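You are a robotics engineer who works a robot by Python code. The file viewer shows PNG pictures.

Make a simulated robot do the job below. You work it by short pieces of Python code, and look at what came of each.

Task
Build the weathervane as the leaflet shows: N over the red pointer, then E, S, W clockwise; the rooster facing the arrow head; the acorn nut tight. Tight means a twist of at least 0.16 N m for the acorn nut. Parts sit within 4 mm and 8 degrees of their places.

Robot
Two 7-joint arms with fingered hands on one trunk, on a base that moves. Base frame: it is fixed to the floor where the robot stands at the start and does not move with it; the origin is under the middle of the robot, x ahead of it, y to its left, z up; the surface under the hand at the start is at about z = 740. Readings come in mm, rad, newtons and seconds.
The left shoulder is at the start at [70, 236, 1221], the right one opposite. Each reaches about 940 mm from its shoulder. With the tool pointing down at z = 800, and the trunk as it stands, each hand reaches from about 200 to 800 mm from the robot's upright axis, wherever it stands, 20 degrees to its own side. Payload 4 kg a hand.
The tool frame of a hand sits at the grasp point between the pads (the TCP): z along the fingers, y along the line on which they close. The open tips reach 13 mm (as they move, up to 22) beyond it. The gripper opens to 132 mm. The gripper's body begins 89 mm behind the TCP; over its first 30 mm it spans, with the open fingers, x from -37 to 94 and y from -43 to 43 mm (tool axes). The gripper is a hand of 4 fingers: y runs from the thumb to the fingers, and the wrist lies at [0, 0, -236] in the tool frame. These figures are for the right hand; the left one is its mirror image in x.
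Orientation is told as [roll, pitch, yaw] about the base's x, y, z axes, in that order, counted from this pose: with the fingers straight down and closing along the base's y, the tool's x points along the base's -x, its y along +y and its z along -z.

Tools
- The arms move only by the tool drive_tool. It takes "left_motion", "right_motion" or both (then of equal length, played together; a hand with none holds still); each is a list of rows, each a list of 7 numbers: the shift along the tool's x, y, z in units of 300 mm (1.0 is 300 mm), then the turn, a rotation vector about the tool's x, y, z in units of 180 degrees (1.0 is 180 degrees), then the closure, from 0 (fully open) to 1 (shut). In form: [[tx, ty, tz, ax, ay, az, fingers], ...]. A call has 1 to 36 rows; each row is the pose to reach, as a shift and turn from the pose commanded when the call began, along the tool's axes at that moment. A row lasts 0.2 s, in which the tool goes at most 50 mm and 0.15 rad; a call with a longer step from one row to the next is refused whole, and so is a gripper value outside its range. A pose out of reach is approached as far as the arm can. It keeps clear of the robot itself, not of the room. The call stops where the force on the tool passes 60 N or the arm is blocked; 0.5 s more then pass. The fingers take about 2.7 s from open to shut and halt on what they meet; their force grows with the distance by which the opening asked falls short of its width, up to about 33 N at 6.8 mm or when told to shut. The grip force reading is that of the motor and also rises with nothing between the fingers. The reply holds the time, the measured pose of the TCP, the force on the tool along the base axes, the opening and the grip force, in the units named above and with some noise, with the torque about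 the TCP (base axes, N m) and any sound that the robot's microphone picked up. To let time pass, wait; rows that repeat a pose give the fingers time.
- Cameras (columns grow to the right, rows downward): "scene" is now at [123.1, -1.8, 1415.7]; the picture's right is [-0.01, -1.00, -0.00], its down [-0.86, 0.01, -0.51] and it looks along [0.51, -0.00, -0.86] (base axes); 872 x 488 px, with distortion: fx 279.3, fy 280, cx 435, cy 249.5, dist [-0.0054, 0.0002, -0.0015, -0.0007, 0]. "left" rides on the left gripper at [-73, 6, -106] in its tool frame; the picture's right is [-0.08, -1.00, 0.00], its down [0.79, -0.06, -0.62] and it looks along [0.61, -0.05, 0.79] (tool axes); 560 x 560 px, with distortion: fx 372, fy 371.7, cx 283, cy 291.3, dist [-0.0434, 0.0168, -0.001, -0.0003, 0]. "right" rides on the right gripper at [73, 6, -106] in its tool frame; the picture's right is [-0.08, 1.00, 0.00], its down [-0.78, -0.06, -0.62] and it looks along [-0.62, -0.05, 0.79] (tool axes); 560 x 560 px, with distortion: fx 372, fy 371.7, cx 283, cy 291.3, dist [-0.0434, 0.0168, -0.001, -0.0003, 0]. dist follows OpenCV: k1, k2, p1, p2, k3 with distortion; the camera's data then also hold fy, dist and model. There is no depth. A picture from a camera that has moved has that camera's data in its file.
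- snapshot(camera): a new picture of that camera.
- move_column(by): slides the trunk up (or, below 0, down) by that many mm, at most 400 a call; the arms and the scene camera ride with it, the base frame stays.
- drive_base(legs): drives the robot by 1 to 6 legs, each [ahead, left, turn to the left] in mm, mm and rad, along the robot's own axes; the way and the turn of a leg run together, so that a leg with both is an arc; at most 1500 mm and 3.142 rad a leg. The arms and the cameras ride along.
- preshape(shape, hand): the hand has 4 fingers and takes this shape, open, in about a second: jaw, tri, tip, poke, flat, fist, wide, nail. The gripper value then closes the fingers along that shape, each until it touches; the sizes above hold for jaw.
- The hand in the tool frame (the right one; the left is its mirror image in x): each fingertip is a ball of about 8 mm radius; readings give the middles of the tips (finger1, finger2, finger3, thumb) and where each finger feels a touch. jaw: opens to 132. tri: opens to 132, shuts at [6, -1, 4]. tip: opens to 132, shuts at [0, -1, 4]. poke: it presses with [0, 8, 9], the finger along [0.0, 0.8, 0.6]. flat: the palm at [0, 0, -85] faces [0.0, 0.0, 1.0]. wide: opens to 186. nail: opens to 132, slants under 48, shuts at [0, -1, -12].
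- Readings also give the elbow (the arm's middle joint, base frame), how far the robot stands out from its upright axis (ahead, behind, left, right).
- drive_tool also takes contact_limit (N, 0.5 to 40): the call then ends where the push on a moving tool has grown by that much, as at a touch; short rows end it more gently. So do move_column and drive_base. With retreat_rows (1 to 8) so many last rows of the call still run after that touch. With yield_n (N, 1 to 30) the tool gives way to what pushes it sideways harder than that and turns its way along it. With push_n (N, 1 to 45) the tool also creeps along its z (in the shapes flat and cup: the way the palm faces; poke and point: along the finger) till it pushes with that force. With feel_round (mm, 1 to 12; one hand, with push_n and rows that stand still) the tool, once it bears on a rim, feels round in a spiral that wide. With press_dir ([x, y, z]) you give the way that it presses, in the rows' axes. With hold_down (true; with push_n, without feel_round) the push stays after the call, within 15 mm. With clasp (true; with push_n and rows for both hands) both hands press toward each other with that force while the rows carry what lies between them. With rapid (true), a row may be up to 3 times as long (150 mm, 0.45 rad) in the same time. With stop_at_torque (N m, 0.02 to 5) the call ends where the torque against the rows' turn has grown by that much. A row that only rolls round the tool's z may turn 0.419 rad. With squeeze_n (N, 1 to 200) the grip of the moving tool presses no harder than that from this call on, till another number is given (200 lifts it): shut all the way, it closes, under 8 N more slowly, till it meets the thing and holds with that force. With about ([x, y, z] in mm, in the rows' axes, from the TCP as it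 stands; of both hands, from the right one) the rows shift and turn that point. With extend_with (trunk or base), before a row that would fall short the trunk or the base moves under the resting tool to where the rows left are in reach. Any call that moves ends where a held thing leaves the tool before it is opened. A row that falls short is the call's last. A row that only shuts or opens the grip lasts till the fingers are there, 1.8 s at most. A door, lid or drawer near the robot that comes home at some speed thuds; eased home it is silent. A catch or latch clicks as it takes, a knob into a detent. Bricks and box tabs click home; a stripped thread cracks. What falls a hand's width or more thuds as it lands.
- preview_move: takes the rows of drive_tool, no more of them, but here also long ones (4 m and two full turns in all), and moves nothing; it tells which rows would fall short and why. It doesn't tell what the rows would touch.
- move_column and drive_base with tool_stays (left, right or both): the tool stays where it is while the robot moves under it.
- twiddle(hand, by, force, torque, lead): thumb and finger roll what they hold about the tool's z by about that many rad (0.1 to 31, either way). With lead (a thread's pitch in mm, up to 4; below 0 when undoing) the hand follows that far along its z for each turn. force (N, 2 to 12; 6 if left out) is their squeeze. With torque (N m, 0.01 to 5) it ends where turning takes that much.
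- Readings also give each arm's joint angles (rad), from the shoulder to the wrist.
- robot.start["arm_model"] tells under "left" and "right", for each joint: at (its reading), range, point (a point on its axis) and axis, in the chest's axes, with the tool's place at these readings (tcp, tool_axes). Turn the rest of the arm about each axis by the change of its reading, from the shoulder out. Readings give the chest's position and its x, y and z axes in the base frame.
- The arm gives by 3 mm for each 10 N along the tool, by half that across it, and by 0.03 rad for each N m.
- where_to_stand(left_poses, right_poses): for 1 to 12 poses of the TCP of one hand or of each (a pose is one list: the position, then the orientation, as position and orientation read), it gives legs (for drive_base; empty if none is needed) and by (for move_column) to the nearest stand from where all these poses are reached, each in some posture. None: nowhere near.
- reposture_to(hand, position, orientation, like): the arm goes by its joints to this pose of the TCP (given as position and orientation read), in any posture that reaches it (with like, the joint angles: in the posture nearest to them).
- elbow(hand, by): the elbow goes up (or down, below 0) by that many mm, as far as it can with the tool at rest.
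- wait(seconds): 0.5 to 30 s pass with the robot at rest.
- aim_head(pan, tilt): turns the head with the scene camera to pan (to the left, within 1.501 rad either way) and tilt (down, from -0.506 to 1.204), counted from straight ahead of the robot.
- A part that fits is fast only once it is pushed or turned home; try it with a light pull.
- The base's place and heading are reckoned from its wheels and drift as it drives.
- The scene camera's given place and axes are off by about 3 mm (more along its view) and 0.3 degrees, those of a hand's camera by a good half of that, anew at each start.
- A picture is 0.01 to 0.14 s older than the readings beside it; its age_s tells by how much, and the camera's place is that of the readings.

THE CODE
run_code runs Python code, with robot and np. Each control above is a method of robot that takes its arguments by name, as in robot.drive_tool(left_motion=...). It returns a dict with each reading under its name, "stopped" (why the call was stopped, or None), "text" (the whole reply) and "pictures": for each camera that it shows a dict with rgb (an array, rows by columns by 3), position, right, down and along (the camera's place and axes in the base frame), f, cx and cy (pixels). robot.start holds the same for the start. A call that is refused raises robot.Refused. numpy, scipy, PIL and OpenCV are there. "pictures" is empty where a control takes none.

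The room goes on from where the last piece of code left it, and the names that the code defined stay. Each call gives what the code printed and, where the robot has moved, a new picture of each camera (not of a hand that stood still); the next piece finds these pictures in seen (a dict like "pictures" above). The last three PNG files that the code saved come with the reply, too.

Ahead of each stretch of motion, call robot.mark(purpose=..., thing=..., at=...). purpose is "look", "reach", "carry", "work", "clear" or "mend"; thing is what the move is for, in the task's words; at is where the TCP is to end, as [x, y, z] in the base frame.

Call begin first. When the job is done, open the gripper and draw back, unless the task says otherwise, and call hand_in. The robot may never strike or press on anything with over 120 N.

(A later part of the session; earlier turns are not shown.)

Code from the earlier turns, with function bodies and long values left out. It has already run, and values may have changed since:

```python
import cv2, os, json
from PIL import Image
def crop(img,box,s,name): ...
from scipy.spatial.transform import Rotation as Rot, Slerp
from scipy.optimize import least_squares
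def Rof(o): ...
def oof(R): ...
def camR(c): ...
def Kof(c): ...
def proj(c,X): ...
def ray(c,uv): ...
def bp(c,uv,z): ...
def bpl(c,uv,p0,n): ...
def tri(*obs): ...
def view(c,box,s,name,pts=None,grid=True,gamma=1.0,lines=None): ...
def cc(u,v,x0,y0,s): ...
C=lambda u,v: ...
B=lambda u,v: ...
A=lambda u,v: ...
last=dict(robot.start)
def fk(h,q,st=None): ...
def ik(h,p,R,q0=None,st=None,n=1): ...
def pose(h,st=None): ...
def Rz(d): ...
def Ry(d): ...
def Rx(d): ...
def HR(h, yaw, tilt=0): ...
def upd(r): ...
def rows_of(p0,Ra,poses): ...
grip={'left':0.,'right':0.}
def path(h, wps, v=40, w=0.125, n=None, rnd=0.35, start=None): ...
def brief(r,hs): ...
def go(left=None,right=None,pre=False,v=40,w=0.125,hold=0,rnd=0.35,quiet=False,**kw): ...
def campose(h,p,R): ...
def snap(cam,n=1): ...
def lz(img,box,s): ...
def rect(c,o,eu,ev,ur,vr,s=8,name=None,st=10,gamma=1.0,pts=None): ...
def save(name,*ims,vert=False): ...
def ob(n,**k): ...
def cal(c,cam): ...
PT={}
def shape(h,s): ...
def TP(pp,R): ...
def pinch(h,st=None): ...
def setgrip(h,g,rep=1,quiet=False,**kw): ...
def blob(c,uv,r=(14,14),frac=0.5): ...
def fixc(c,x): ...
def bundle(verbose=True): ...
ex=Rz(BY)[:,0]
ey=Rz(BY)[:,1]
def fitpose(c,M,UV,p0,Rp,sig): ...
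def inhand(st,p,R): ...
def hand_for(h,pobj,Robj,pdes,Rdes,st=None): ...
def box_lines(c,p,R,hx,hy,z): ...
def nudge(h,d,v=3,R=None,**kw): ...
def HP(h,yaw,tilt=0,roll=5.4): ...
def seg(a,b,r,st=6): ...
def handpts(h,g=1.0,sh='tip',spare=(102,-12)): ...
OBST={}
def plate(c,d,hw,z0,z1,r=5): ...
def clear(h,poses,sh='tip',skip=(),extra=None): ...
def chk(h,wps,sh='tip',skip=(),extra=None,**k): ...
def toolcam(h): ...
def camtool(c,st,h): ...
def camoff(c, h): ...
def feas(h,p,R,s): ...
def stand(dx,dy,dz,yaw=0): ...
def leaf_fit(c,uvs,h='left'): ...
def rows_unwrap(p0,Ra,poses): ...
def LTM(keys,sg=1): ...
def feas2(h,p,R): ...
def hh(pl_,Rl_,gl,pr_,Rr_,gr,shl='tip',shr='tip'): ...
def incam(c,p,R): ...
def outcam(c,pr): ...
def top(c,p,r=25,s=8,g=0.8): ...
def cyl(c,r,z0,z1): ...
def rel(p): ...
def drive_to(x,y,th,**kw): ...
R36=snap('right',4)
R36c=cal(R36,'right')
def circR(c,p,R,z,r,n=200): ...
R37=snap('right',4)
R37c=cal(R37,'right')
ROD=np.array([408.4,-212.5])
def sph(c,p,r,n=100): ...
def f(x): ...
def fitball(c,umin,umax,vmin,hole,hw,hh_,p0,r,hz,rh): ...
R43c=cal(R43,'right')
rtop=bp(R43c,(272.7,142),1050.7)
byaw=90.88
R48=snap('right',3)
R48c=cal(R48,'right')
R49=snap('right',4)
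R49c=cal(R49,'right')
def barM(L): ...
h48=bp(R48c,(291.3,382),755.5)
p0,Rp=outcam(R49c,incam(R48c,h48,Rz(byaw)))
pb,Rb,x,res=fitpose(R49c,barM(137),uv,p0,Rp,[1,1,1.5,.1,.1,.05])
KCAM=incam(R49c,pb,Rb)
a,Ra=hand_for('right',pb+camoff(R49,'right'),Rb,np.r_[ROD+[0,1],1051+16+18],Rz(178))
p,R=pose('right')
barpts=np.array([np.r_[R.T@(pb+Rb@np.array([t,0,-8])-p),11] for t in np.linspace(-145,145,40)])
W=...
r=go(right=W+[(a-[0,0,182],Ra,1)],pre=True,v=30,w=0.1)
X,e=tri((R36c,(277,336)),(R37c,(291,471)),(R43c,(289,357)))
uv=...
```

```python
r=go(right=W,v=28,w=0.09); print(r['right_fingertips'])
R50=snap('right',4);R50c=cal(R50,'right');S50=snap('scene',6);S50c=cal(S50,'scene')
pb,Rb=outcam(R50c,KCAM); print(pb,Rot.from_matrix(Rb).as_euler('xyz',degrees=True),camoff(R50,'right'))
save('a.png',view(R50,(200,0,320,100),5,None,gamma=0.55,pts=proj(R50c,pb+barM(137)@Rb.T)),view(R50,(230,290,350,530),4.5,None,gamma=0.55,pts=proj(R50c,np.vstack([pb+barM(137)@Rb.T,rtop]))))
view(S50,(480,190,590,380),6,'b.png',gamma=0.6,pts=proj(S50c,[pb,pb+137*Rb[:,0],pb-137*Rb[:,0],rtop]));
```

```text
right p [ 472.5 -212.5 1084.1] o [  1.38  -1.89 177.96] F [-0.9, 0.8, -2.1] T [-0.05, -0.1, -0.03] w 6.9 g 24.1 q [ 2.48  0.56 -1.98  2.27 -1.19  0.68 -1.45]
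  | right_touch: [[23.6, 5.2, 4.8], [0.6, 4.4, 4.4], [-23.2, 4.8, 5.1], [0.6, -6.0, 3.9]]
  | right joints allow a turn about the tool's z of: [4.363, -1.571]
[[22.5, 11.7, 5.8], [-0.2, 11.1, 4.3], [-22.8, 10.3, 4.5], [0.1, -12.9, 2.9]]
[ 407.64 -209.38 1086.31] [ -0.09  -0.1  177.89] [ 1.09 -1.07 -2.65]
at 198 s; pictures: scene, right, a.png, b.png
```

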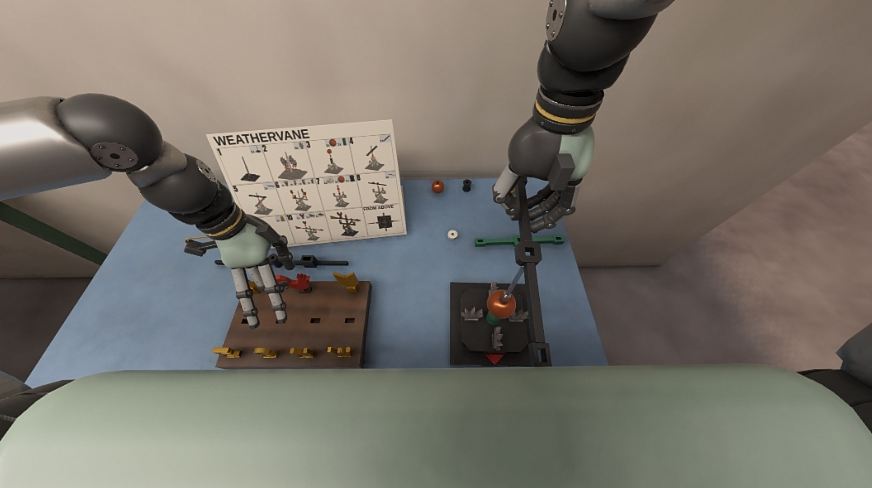

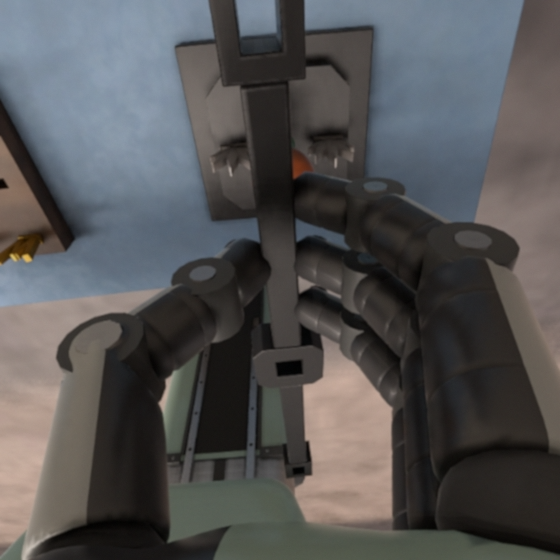

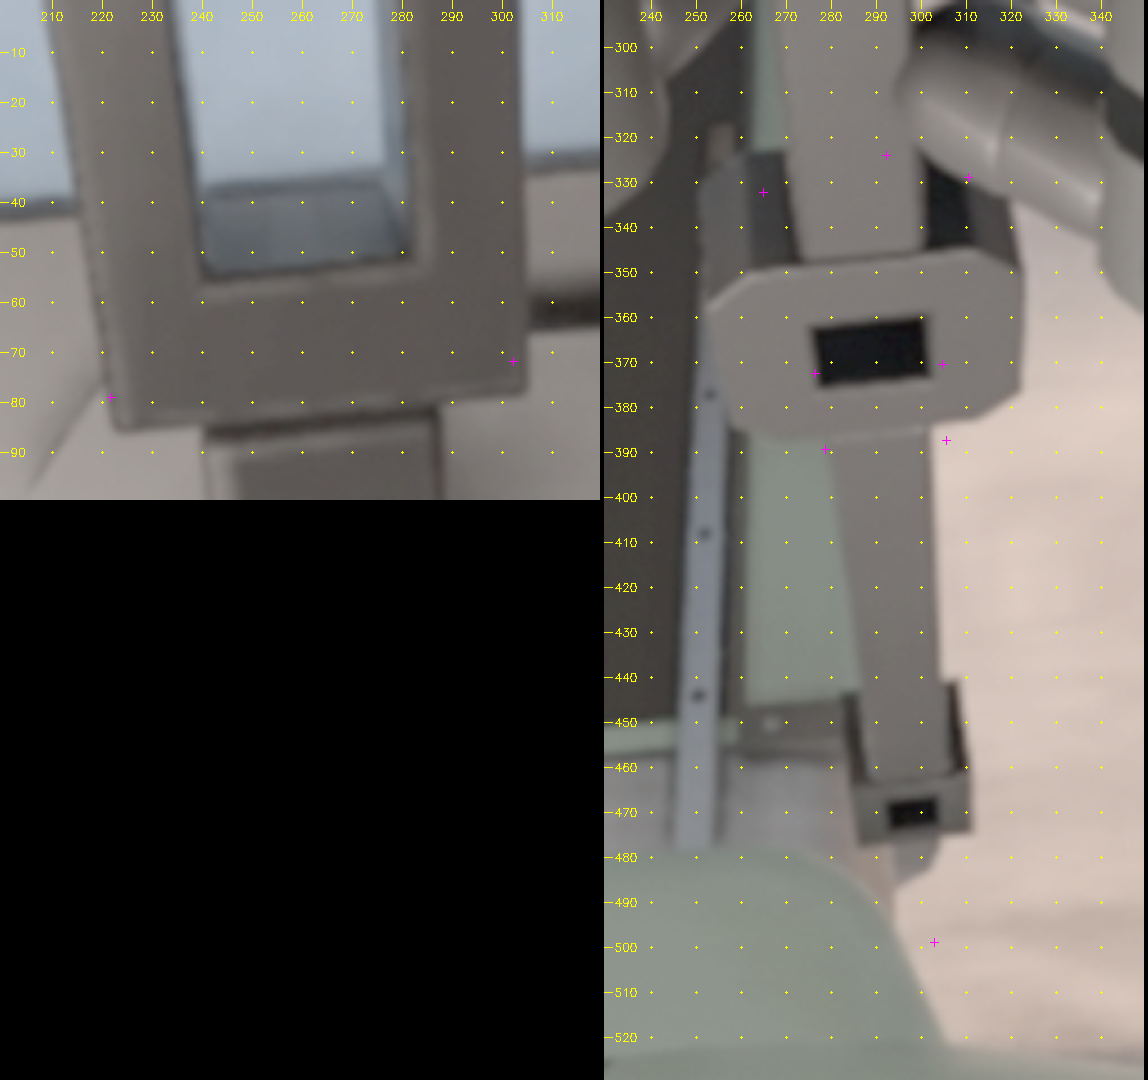

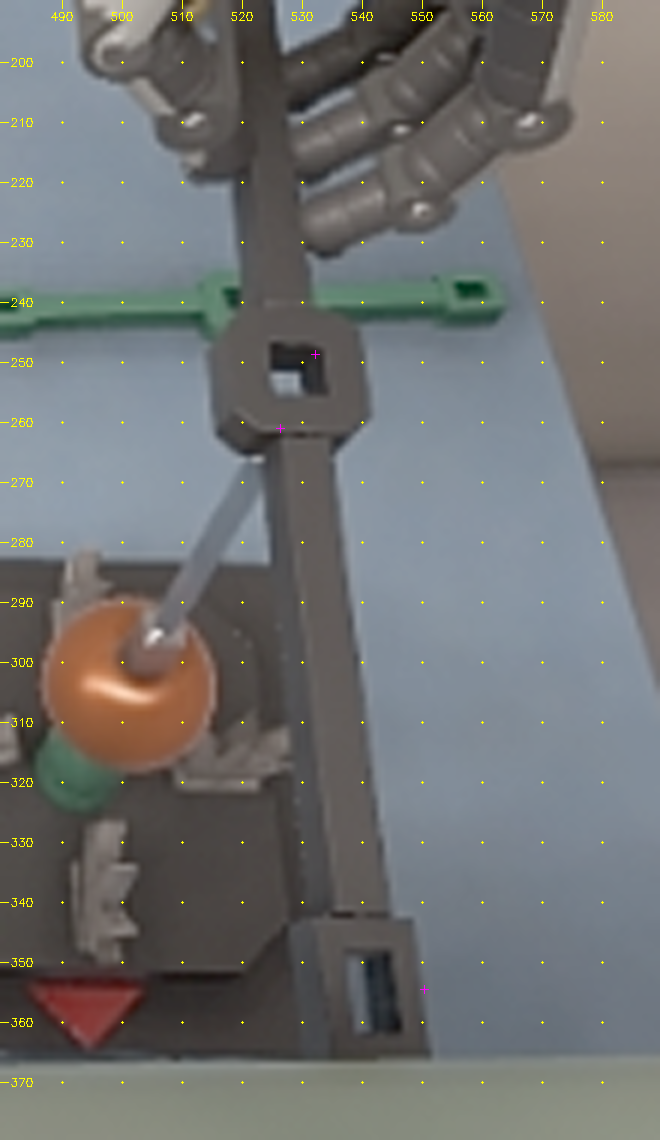

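```python
uv=np.array([(222.3,86),(305,78.3),(275.5,362.2),(301.8,359.3),(302.7,373.3),(277,376),(298.2,470)])
M=barM(137)[:7]
pb0,Rb0=pb.copy(),Rb.copy()
def f(x):
    R=Rb0@Rot.from_rotvec(x[3:6]).as_matrix(); p=pb0+x[:3]; o=x[6:9]
    return np.r_[((proj(R50c,p+M@R.T)-uv)/0.5).ravel(),((proj(S50c,p+o+np.array([[0,0,0],[137,0,0]])@R.T)-[[529.2,251.2],[541.8,355.2]])/0.4).ravel(),o/1.5]
s_=least_squares(f,np.zeros(9)); pb=pb0+s_.x[:3];Rb=Rb0@Rot.from_rotvec(s_.x[3:6]).as_matrix()
print(pb,Rot.from_matrix(Rb).as_euler('xyz',degrees=True),s_.x[6:],s_.fun)
p,R=pose('right'); off=camoff(R50,'right')
print('tips in bar',[(Rb.T@(p+R@np.array(t)-off-pb)).round(1) for t in last['right_fingertips']])
# base corners in this picture, to tie the rod to it
for n,u in dict(pFL=(175.5,45),pFR=(373.5,27.5),pNL=(210.5,221)).items(): print(n,bp(R50c,u,746.8),PT[n])
print('rod by scene',bpl(S50c,(506,295.5),[0,0,923],[0,0,1]))
view(R50,(165,15,385,235),4,'a.png',gamma=0.6,pts=proj(R50c,[PT[n] for n in('pFL','pFR','pNL','pNR')]));
```

```text
[ 407.46 -208.68 1078.98] [ -2.84   5.35 177.36] [ 2.01  0.06 -1.33] [-0.28  0.19  0.33 -0.03 -1.15 -1.04  0.76 -1.03  0.22  0.65 -0.14  0.78  0.31  0.23  0.47 -1.2  -0.38  1.24  1.34  0.04 -0.89]
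tips in bar [array([-86.2,  11.7,  -6. ]), array([-63.9,  11.1,  -1.7]), array([-41.4,  10.4,   0.9]), array([-64. , -12.9,  -2.1])]
pFL [ 512.02 -118.46  746.8 ] [ 511.98 -116.84  747.09]
pFR [ 504.29 -316.4   746.8 ] [ 504.43 -314.81  747.07]
pNL [ 312.11 -107.44  746.8 ] [ 314.04 -110.01  747.1 ]
rod by scene [ 404.01 -208.95  923.  ]
at 198 s; pictures: a.png
```

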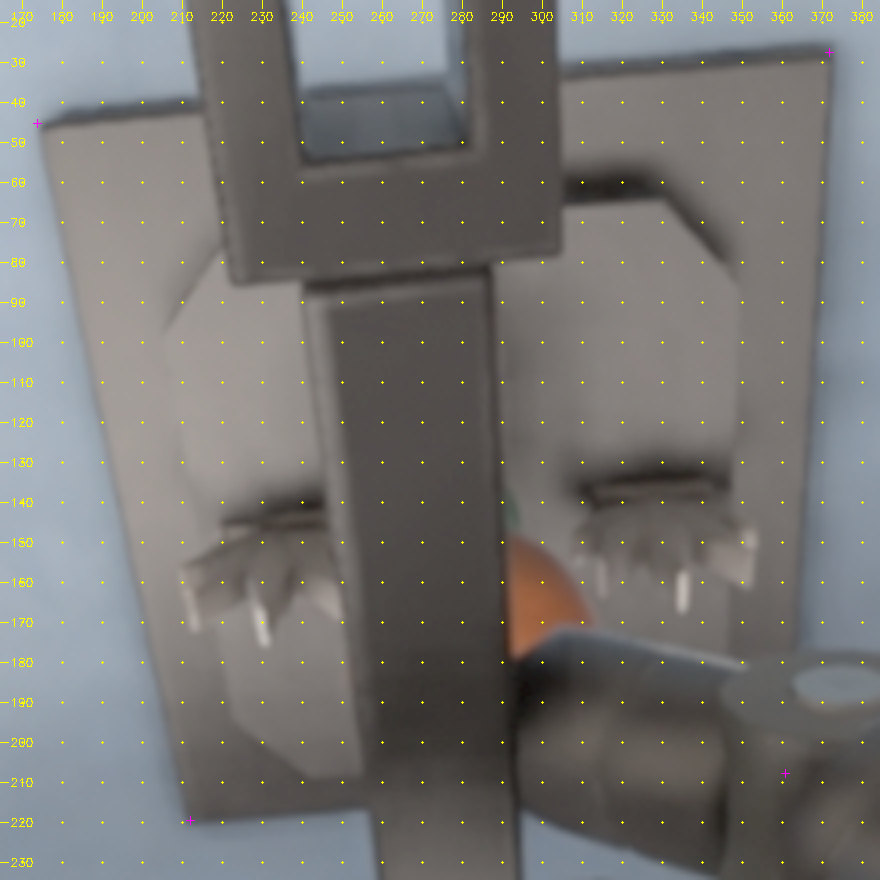

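```python
KCAM=incam(R50c,pb,Rb)
a,Ra=hand_for('right',pb,Rb,np.r_[pb[:2]+[-0.4,-3.3],1075],Rz(178)@Ry(-0.7)); print(a,np.degrees(oof(Ra)))
r=go(right=[(a,Ra,1),(a-[0,0,32],Ra,1)],v=9,w=0.06,rnd=0.2,contact_limit=2.5); print(r['right_fingertips'])
R51=snap('right',4);R51c=cal(R51,'right');S51=snap('scene',6);S51c=cal(S51,'scene')
pb,Rb=outcam(R51c,KCAM); print(pb,Rot.from_matrix(Rb).as_euler('xyz',degrees=True),camoff(R51,'right'))
save('a.png',view(R51,(200,0,320,100),5,None,gamma=0.55,pts=proj(R51c,pb+barM(137)@Rb.T)),view(R51,(230,290,350,530),4.5,None,gamma=0.55,pts=proj(R51c,np.vstack([pb+barM(137)@Rb.T,rtop]))))
view(S51,(490,220,570,370),7,'b.png',gamma=0.6);
```

```text
[ 472.31 -215.12 1073.27] [  4.18  -7.96 178.25]
right p [ 472.9 -216.3 1042.4] o [  4.35  -7.96 178.13] F [-0.5, 0.1, -1.5] T [0.02, -0.09, 0.0] w 6.9 g 24.0 q [ 2.39  0.5  -2.06  2.21 -1.17  0.67 -1.49]
  | right_touch: [[23.4, 4.1, 5.4], [0.2, 5.1, 5.1], [-23.2, 4.7, 5.6], [-0.7, -7.0, 4.5]]
  | right joints allow a turn about the tool's z of: [4.538, -1.571]
[[22.5, 11.7, 5.8], [-0.2, 11.1, 4.3], [-22.8, 10.3, 4.5], [0.1, -12.9, 2.9]]
[ 407.55 -213.71 1041.79] [ -0.    -0.58 177.88] [ 1.12 -0.17 -0.69]
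at 200 s; pictures: scene, right, a.png, b.png
```

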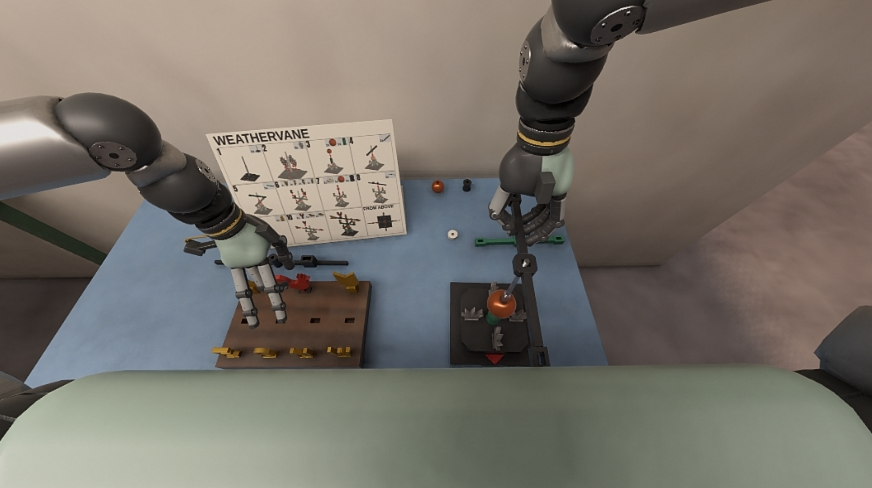

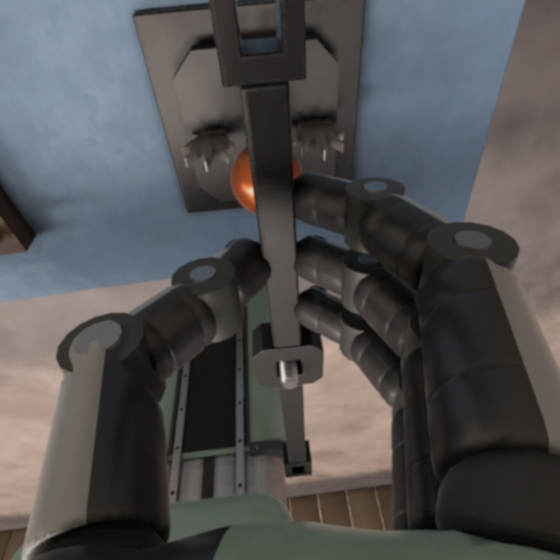

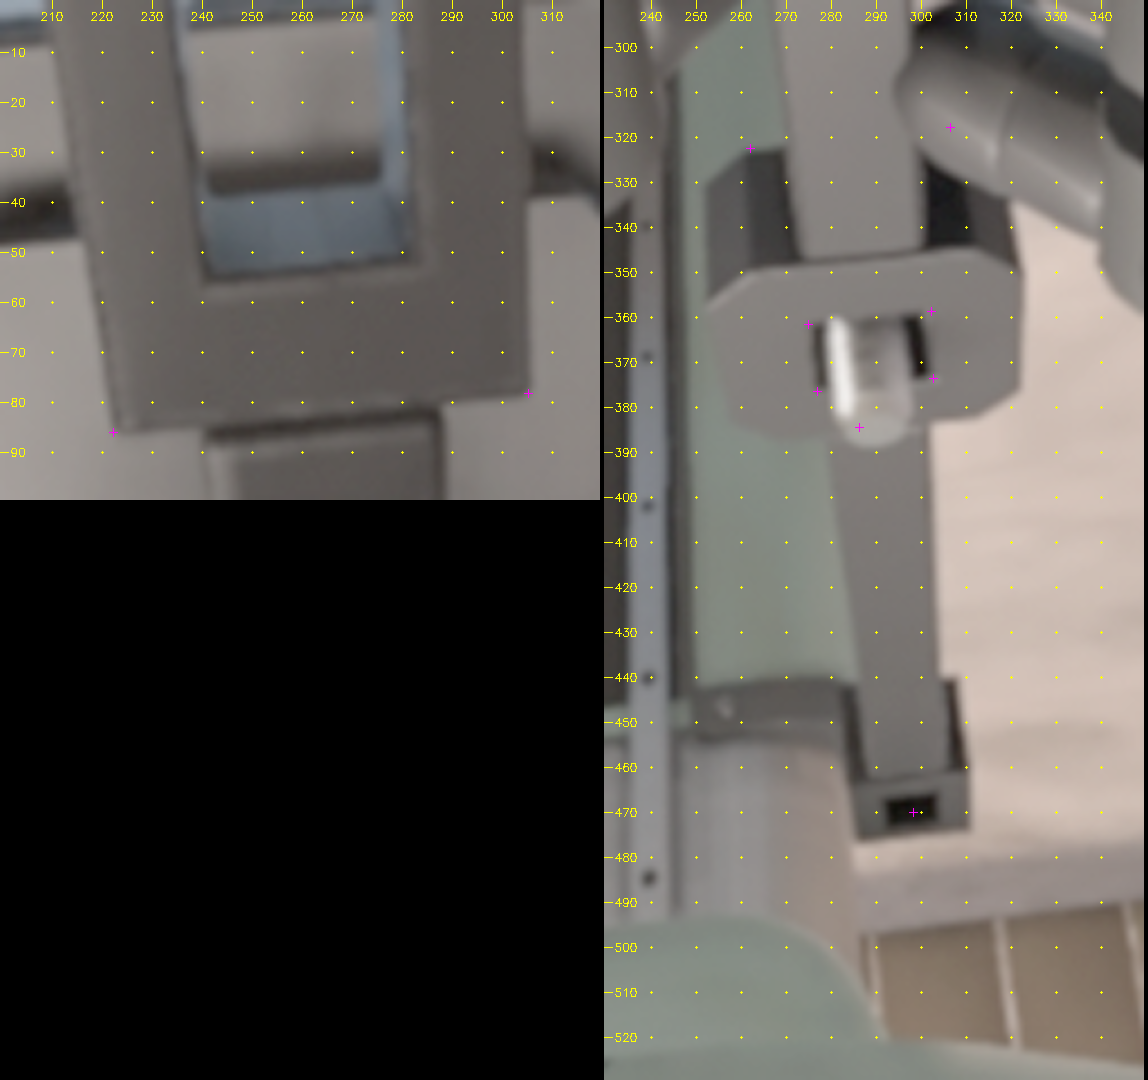

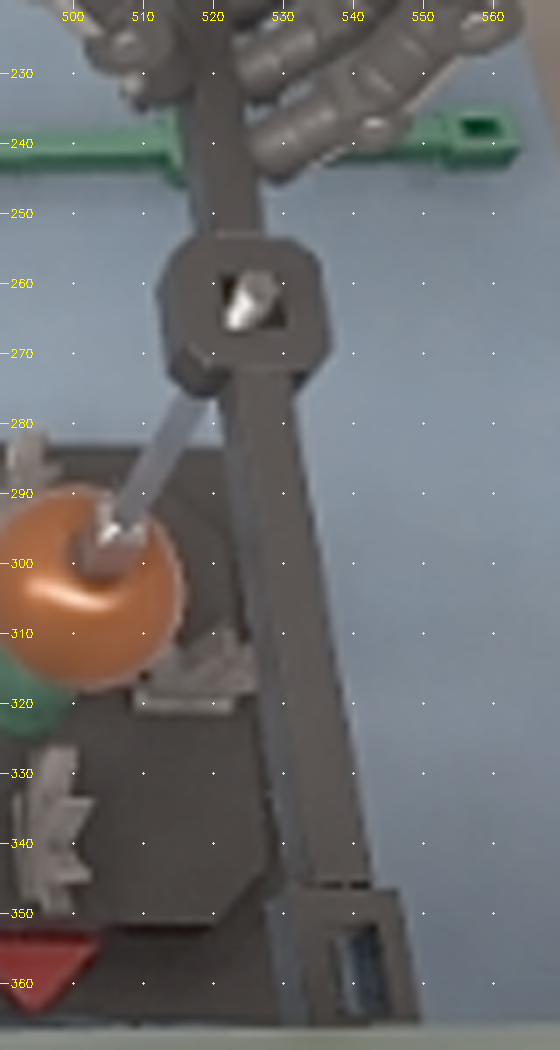

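```python
p,R=pose('right')
r=go(right=[(p+[-0.3,0.5,-10],R,1),(p+[-0.3,0.5,-95],R,1)],v=10,contact_limit=3)
R52=snap('right',4);R52c=cal(R52,'right');S52=snap('scene',8);S52c=cal(S52,'scene')
pb,Rb=outcam(R52c,KCAM); print(pb,Rot.from_matrix(Rb).as_euler('xyz',degrees=True),camoff(R52,'right'))
save('a.png',view(R52,(230,290,350,530),4.5,None,gamma=0.55,pts=proj(R52c,np.vstack([pb+barM(137)@Rb.T])),lines=[proj(R52c,[pb+[0,0,z] for z in(0,40,80)])]),view(S52,(480,255,540,375),9,None,gamma=0.6))
```

```text
right p [ 471.6 -216.   947.3] o [  4.47  -7.79 178.25] F [0.6, 0.6, -1.4] T [0.0, -0.09, 0.02] w 7.0 g 24.7 q [ 2.19  0.45 -2.15  2.23 -1.08  0.41 -1.45]
  | right_touch: [[23.3, 4.7, 5.8], [-0.2, 5.4, 4.4], [-22.9, 4.9, 5.2], [0.2, -7.3, 3.9]]
  | right joints allow a turn about the tool's z of: [4.363, -1.571]
[ 407.84 -212.86  946.24] [ -0.06  -0.53 177.93] [-0.65 -0.38 -0.13]
at 205 s; pictures: scene, right, a.png
```

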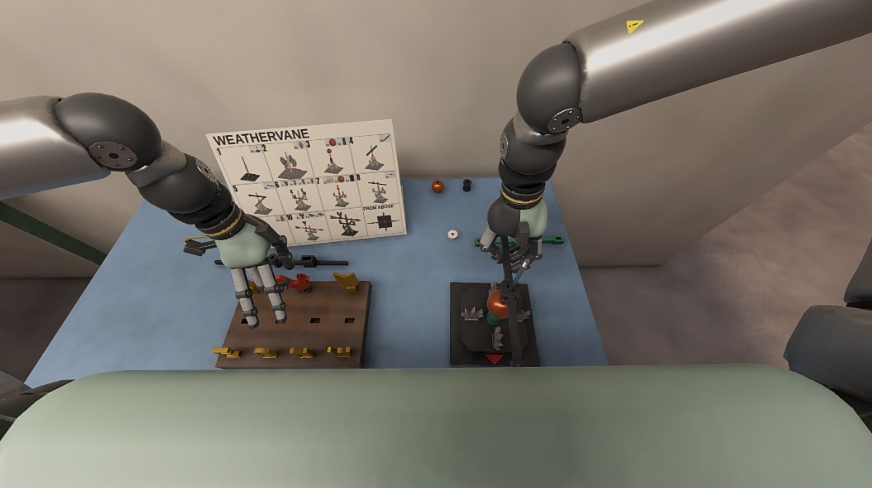

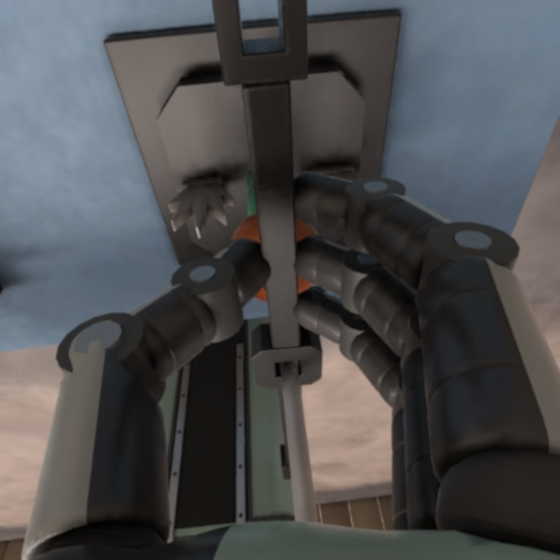

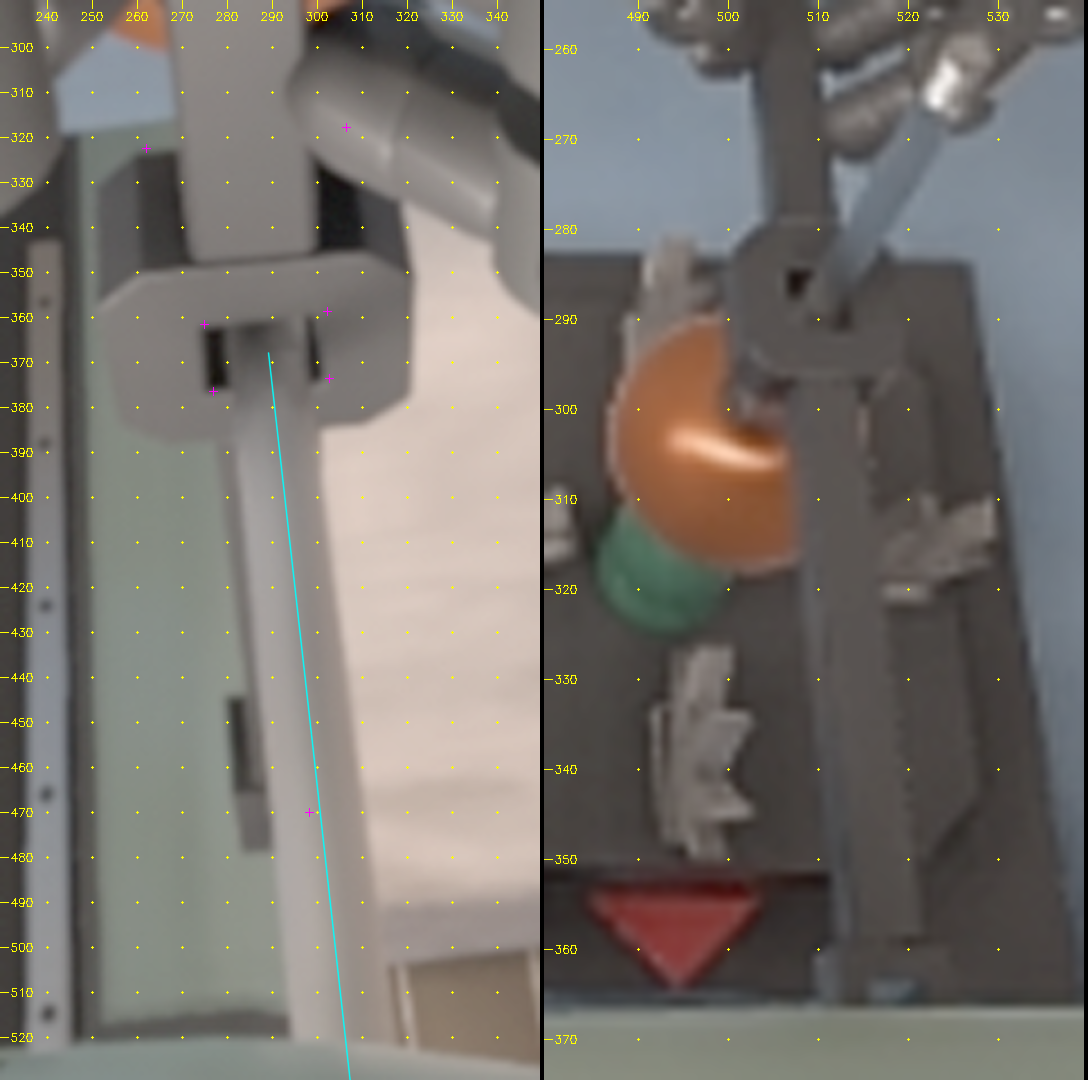

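```python
p,R=pose('right'); d=np.array([0,-0.4,0])
r=go(right=[(p+d+[0,0,-3],R,1),(p+d+[0,0,-44],R,1)],v=4,contact_limit=4)
R53=snap('right',4);R53c=cal(R53,'right')
pb,Rb=outcam(R53c,KCAM); print(pb)
save('a.png',view(R53,(230,290,350,530),4.5,None,gamma=0.55,pts=proj(R53c,np.vstack([pb+barM(137)@Rb.T]))))
```

```text
right p [ 471.2 -216.4  906. ] o [  4.35  -7.96 178.36] F [-0.2, -0.2, 1.2] T [0.0, -0.02, 0.05] w 7.2 g 23.9 q [ 2.09  0.43 -2.2   2.2  -1.05  0.31 -1.46]
STOPPED stopped in row 13 (right hand): the force on the tool changed by as much as was asked; the commanded pose now lies on the row's line, as far along as the tool got
  | right_touch: [[23.4, 5.3, 4.8], [-0.5, 5.4, 4.5], [-22.6, 5.6, 4.3], [-0.3, -7.4, 3.5]]
  | right joints allow a turn about the tool's z of: [4.538, -1.571]
  | stopped in row 13 (right hand): the force on the tool changed by as much as was asked; the commanded pose now lies on the row's line, as far along as the tool got
[ 407.54 -211.33  905.46]
at 208 s; pictures: scene, right, a.png
```

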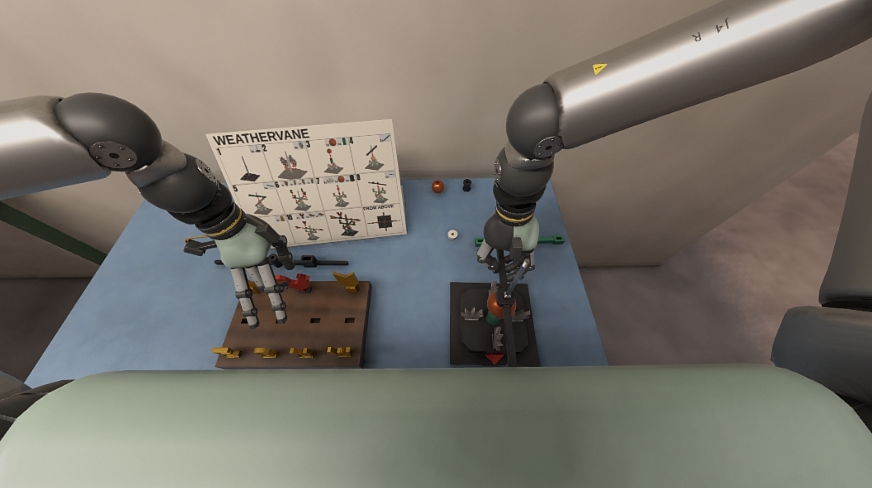

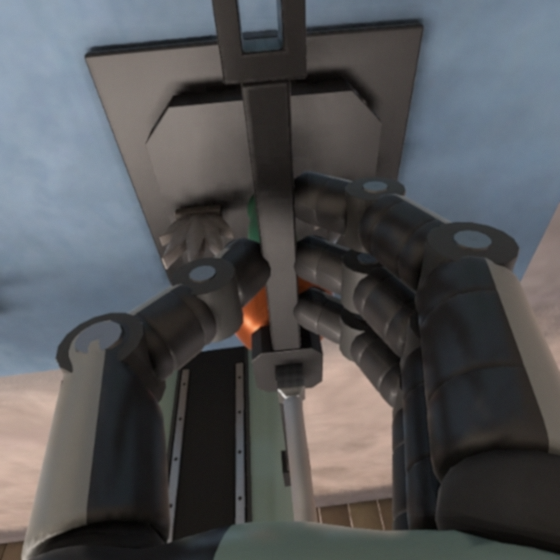

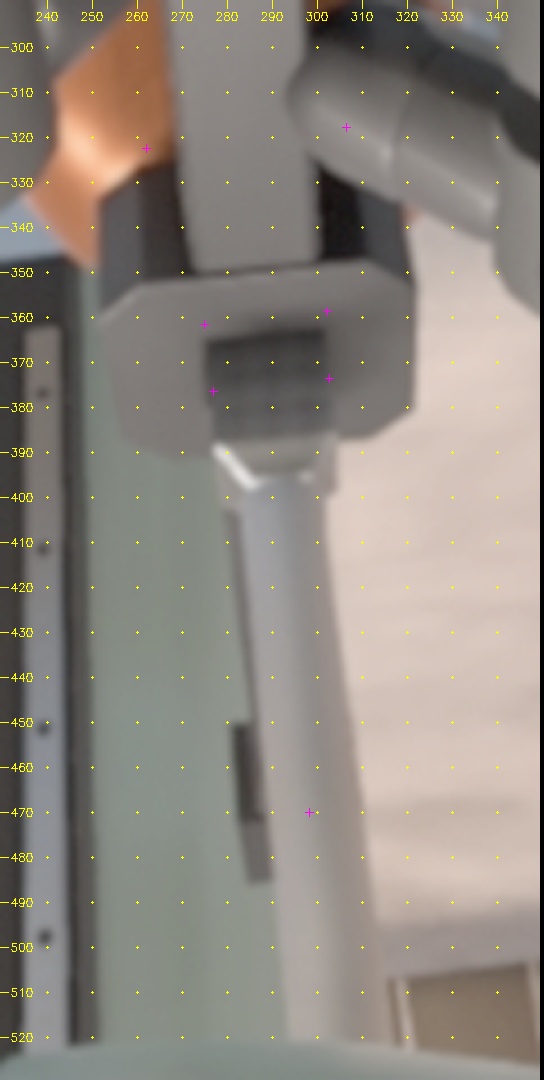

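```python
import inspect
print(brief.__doc__)
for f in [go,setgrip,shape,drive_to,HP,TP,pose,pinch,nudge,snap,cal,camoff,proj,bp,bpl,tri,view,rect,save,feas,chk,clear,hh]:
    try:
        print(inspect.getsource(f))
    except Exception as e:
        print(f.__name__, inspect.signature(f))
print(OBST)
print(pose('right'),pose('left'))
```

```text
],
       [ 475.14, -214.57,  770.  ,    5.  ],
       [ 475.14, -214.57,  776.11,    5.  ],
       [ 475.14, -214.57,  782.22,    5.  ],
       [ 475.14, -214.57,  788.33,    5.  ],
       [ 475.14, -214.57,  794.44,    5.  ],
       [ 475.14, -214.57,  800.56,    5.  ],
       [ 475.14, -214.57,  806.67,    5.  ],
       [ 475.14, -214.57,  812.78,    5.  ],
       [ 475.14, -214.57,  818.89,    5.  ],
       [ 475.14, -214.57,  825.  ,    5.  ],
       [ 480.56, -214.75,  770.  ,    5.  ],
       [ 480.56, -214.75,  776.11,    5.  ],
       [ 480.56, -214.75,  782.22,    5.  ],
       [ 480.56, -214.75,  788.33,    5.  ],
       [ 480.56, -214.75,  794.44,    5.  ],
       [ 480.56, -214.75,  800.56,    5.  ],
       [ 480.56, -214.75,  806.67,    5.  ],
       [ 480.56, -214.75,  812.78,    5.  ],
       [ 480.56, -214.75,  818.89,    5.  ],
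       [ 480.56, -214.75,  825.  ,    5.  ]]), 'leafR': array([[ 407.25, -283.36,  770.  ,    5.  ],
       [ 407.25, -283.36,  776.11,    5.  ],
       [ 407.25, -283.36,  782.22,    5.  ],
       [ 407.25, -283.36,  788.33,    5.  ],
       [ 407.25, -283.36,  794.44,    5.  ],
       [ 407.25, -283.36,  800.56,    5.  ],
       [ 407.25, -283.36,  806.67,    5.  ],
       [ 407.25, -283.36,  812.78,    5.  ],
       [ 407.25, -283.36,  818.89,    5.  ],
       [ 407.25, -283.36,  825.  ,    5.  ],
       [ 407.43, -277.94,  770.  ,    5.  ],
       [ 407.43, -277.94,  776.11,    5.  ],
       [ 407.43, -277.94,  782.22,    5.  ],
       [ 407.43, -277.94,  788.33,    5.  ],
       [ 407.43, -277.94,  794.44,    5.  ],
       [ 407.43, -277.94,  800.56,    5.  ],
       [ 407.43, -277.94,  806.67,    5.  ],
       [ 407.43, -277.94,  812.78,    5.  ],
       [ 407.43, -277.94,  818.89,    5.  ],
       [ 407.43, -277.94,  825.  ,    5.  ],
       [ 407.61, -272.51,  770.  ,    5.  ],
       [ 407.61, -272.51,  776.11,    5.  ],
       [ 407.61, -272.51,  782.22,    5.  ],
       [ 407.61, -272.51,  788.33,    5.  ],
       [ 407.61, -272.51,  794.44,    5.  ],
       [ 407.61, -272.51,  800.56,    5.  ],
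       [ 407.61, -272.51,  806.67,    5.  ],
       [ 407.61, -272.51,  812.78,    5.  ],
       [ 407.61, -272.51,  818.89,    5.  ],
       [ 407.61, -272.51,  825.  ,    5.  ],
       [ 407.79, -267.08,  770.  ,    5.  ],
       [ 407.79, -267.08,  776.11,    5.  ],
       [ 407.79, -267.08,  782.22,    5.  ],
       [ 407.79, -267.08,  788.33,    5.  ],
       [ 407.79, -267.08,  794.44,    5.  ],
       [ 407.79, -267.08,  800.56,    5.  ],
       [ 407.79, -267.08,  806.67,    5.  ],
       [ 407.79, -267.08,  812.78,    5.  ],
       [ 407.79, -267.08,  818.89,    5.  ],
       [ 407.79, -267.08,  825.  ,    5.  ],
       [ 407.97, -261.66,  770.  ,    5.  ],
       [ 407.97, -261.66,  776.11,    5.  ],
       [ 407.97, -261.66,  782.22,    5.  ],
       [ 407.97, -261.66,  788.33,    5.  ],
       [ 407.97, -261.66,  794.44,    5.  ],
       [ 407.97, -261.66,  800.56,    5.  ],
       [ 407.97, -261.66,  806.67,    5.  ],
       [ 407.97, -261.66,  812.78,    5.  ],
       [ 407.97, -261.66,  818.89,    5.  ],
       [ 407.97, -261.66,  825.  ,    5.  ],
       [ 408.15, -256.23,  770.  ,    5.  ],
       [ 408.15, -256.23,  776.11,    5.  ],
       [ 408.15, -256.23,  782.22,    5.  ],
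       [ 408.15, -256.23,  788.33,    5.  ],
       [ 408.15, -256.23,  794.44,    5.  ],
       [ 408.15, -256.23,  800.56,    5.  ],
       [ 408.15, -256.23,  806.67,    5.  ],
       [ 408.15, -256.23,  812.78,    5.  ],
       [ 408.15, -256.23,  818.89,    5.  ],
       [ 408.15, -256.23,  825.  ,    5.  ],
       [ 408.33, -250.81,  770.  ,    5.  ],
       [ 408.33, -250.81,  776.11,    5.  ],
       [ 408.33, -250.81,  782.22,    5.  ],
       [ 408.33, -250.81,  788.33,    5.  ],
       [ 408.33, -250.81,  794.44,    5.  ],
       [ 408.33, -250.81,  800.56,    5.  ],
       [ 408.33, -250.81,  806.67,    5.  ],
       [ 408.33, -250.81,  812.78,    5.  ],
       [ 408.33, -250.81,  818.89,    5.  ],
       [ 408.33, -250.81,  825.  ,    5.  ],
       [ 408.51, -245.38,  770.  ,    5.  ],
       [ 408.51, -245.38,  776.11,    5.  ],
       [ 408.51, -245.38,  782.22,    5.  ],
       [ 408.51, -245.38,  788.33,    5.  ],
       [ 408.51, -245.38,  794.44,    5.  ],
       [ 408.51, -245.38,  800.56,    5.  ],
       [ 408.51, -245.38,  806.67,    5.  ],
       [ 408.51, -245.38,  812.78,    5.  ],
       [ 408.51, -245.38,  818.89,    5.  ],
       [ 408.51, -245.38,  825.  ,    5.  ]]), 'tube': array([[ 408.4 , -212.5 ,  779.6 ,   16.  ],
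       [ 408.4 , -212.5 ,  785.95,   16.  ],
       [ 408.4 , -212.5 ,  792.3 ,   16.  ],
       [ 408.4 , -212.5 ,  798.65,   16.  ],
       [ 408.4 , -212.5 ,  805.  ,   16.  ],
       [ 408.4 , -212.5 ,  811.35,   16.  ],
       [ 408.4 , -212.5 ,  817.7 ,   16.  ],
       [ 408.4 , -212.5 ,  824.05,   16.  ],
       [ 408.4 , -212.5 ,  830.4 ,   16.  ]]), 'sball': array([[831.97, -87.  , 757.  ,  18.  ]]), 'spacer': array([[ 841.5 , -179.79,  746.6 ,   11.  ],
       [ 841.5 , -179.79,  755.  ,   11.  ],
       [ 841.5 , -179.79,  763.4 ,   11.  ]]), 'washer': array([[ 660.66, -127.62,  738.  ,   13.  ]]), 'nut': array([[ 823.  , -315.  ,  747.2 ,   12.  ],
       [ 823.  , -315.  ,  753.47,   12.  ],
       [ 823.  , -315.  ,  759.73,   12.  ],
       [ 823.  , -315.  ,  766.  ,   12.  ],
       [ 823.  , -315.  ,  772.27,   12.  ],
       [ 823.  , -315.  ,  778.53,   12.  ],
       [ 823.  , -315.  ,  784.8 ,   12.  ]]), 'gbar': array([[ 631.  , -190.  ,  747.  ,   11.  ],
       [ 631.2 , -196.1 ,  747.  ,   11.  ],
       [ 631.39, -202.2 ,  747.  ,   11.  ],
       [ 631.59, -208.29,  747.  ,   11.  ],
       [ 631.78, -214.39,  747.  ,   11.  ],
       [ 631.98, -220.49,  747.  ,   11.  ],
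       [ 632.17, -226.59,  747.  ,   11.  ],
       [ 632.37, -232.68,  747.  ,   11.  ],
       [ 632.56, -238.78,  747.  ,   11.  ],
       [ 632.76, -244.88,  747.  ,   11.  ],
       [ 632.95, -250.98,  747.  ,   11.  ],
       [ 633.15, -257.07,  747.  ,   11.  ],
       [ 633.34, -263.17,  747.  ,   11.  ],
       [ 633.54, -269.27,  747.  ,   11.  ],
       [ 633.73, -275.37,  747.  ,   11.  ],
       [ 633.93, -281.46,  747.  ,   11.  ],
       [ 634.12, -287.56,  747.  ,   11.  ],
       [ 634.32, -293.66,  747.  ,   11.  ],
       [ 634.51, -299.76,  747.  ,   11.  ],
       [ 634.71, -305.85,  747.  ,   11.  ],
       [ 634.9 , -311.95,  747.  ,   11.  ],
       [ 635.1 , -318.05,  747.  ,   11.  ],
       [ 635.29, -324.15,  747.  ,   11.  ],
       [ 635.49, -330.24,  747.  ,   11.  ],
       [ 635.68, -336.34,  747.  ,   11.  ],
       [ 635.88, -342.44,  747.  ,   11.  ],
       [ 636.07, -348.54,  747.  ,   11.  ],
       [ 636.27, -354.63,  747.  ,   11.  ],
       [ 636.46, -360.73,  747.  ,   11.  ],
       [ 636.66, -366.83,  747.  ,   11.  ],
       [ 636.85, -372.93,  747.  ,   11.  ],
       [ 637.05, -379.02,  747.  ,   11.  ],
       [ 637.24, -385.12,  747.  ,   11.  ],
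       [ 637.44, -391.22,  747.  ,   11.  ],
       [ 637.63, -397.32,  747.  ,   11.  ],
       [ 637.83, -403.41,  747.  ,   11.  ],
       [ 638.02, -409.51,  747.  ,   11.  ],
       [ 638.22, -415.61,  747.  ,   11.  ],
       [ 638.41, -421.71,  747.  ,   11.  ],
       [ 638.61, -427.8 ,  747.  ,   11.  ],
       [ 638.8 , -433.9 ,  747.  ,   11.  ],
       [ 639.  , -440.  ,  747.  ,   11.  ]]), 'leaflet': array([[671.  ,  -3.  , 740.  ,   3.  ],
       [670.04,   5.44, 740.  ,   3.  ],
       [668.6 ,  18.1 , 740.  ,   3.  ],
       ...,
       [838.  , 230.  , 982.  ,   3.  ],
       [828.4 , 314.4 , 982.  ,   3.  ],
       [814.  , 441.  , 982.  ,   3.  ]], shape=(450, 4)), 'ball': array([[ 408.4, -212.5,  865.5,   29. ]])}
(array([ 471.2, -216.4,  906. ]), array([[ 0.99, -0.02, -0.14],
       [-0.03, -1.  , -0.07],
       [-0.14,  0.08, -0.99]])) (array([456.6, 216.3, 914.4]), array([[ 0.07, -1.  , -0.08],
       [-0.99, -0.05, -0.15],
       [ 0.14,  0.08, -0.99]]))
at 208 s; pictures: none, as the robot has not moved
```

```python
Sx=snap('scene',1) if False else None
r=robot.snapshot(camera='scene'); c=r['pictures']['scene'] if 'pictures' in r else r
Image.fromarray(cv2.resize(c['rgb'],None,fx=1.6,fy=1.6,interpolation=cv2.INTER_CUBIC)).save('s.png')
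r=robot.snapshot(camera='right'); c=r['pictures']['right']
Image.fromarray(cv2.resize(c['rgb'],None,fx=1.6,fy=1.6,interpolation=cv2.INTER_CUBIC)).save('r.png')
r=robot.snapshot(camera='left'); c=r['pictures']['left']
Image.fromarray(cv2.resize(c['rgb'],None,fx=1.6,fy=1.6,interpolation=cv2.INTER_CUBIC)).save('l.png')
```

```text
(c, box, s, name, pts=None, grid=True, gamma=1.0, lines=None)
at 208 s; pictures: s.png, r.png, l.png
```

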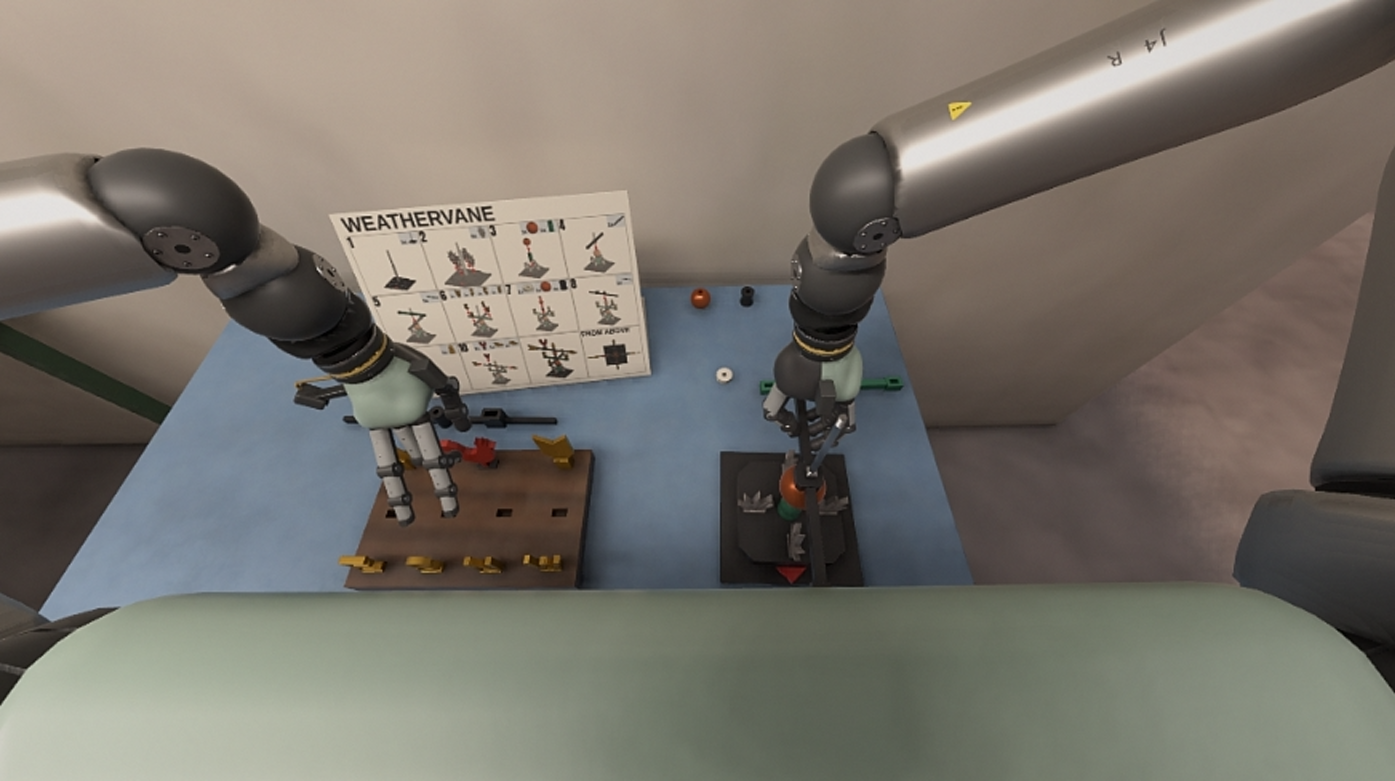

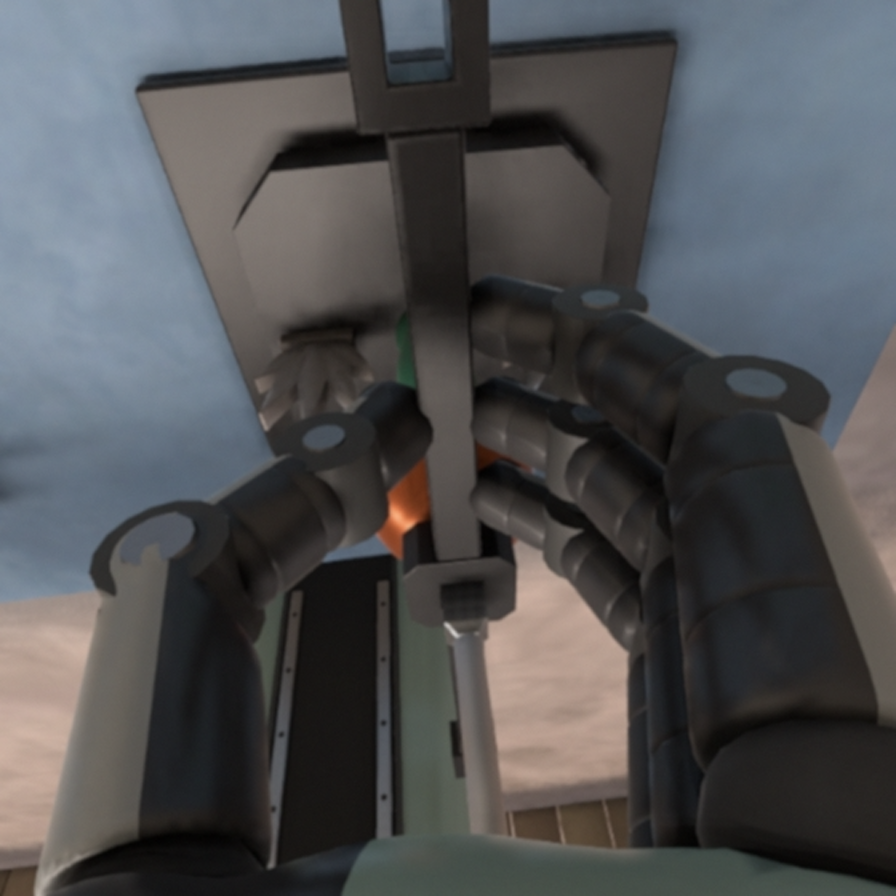

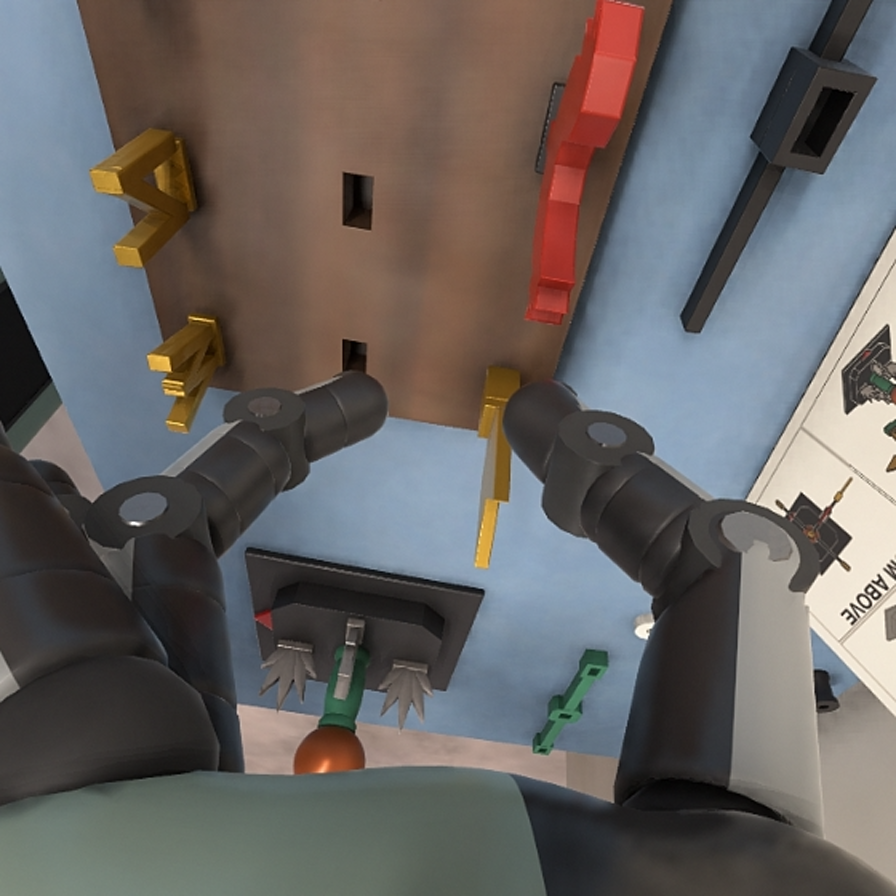

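```python
print(last['right_fingertips'],last['right_width'],last['right_grip_force'],last['right_contact_force'])
print(ROD,ex,ey)
OBST['barB']=np.array([np.r_[ROD[:2]+ex[:2]*s,899,10] for s in np.arange(-148,149,5)])
p,R=pose('right')
gh=np.array([635.2,-314.5,755.2]); gax=Rz(91.7)@np.array([1.,0,0])
Rg=HP('right',91.7,0,4)
pk=gh-56*gax; 
wps=[(p+[3,0,38],R,0.76),(np.array([560,-300,935.]),HP('right',135,3,4),0.76),(np.r_[pk[:2],815],Rg,0.78)]
chk('right',wps,'jaw',skip=('barB',))
g0=grip['right']; grip['right']=0.78
go(right=wps,pre=True); grip['right']=g0
SB=(-5,-134,0,-0.067)
```

```text
[[22.5, 11.7, 5.8], [0.1, 10.4, 4.1], [-22.8, 10.3, 4.5], [0.1, -12.9, 2.9]] 7.2 23.9 [-0.2, -0.2, 1.2]
[ 408.4 -212.5] [ 1.   -0.03 -0.  ] [0.03 1.   0.  ]
clear {'rod': (24, 0), 'ball': (23, 0)}
15 rows: every row is in reach
right fingertips at the last pose, as now bent (base frame): [[627.0, -394.0, 811.0], [628.0, -371.0, 810.0], [627.0, -348.0, 811.0], [651.0, -370.0, 811.0]]
at 208 s; pictures: scene
```

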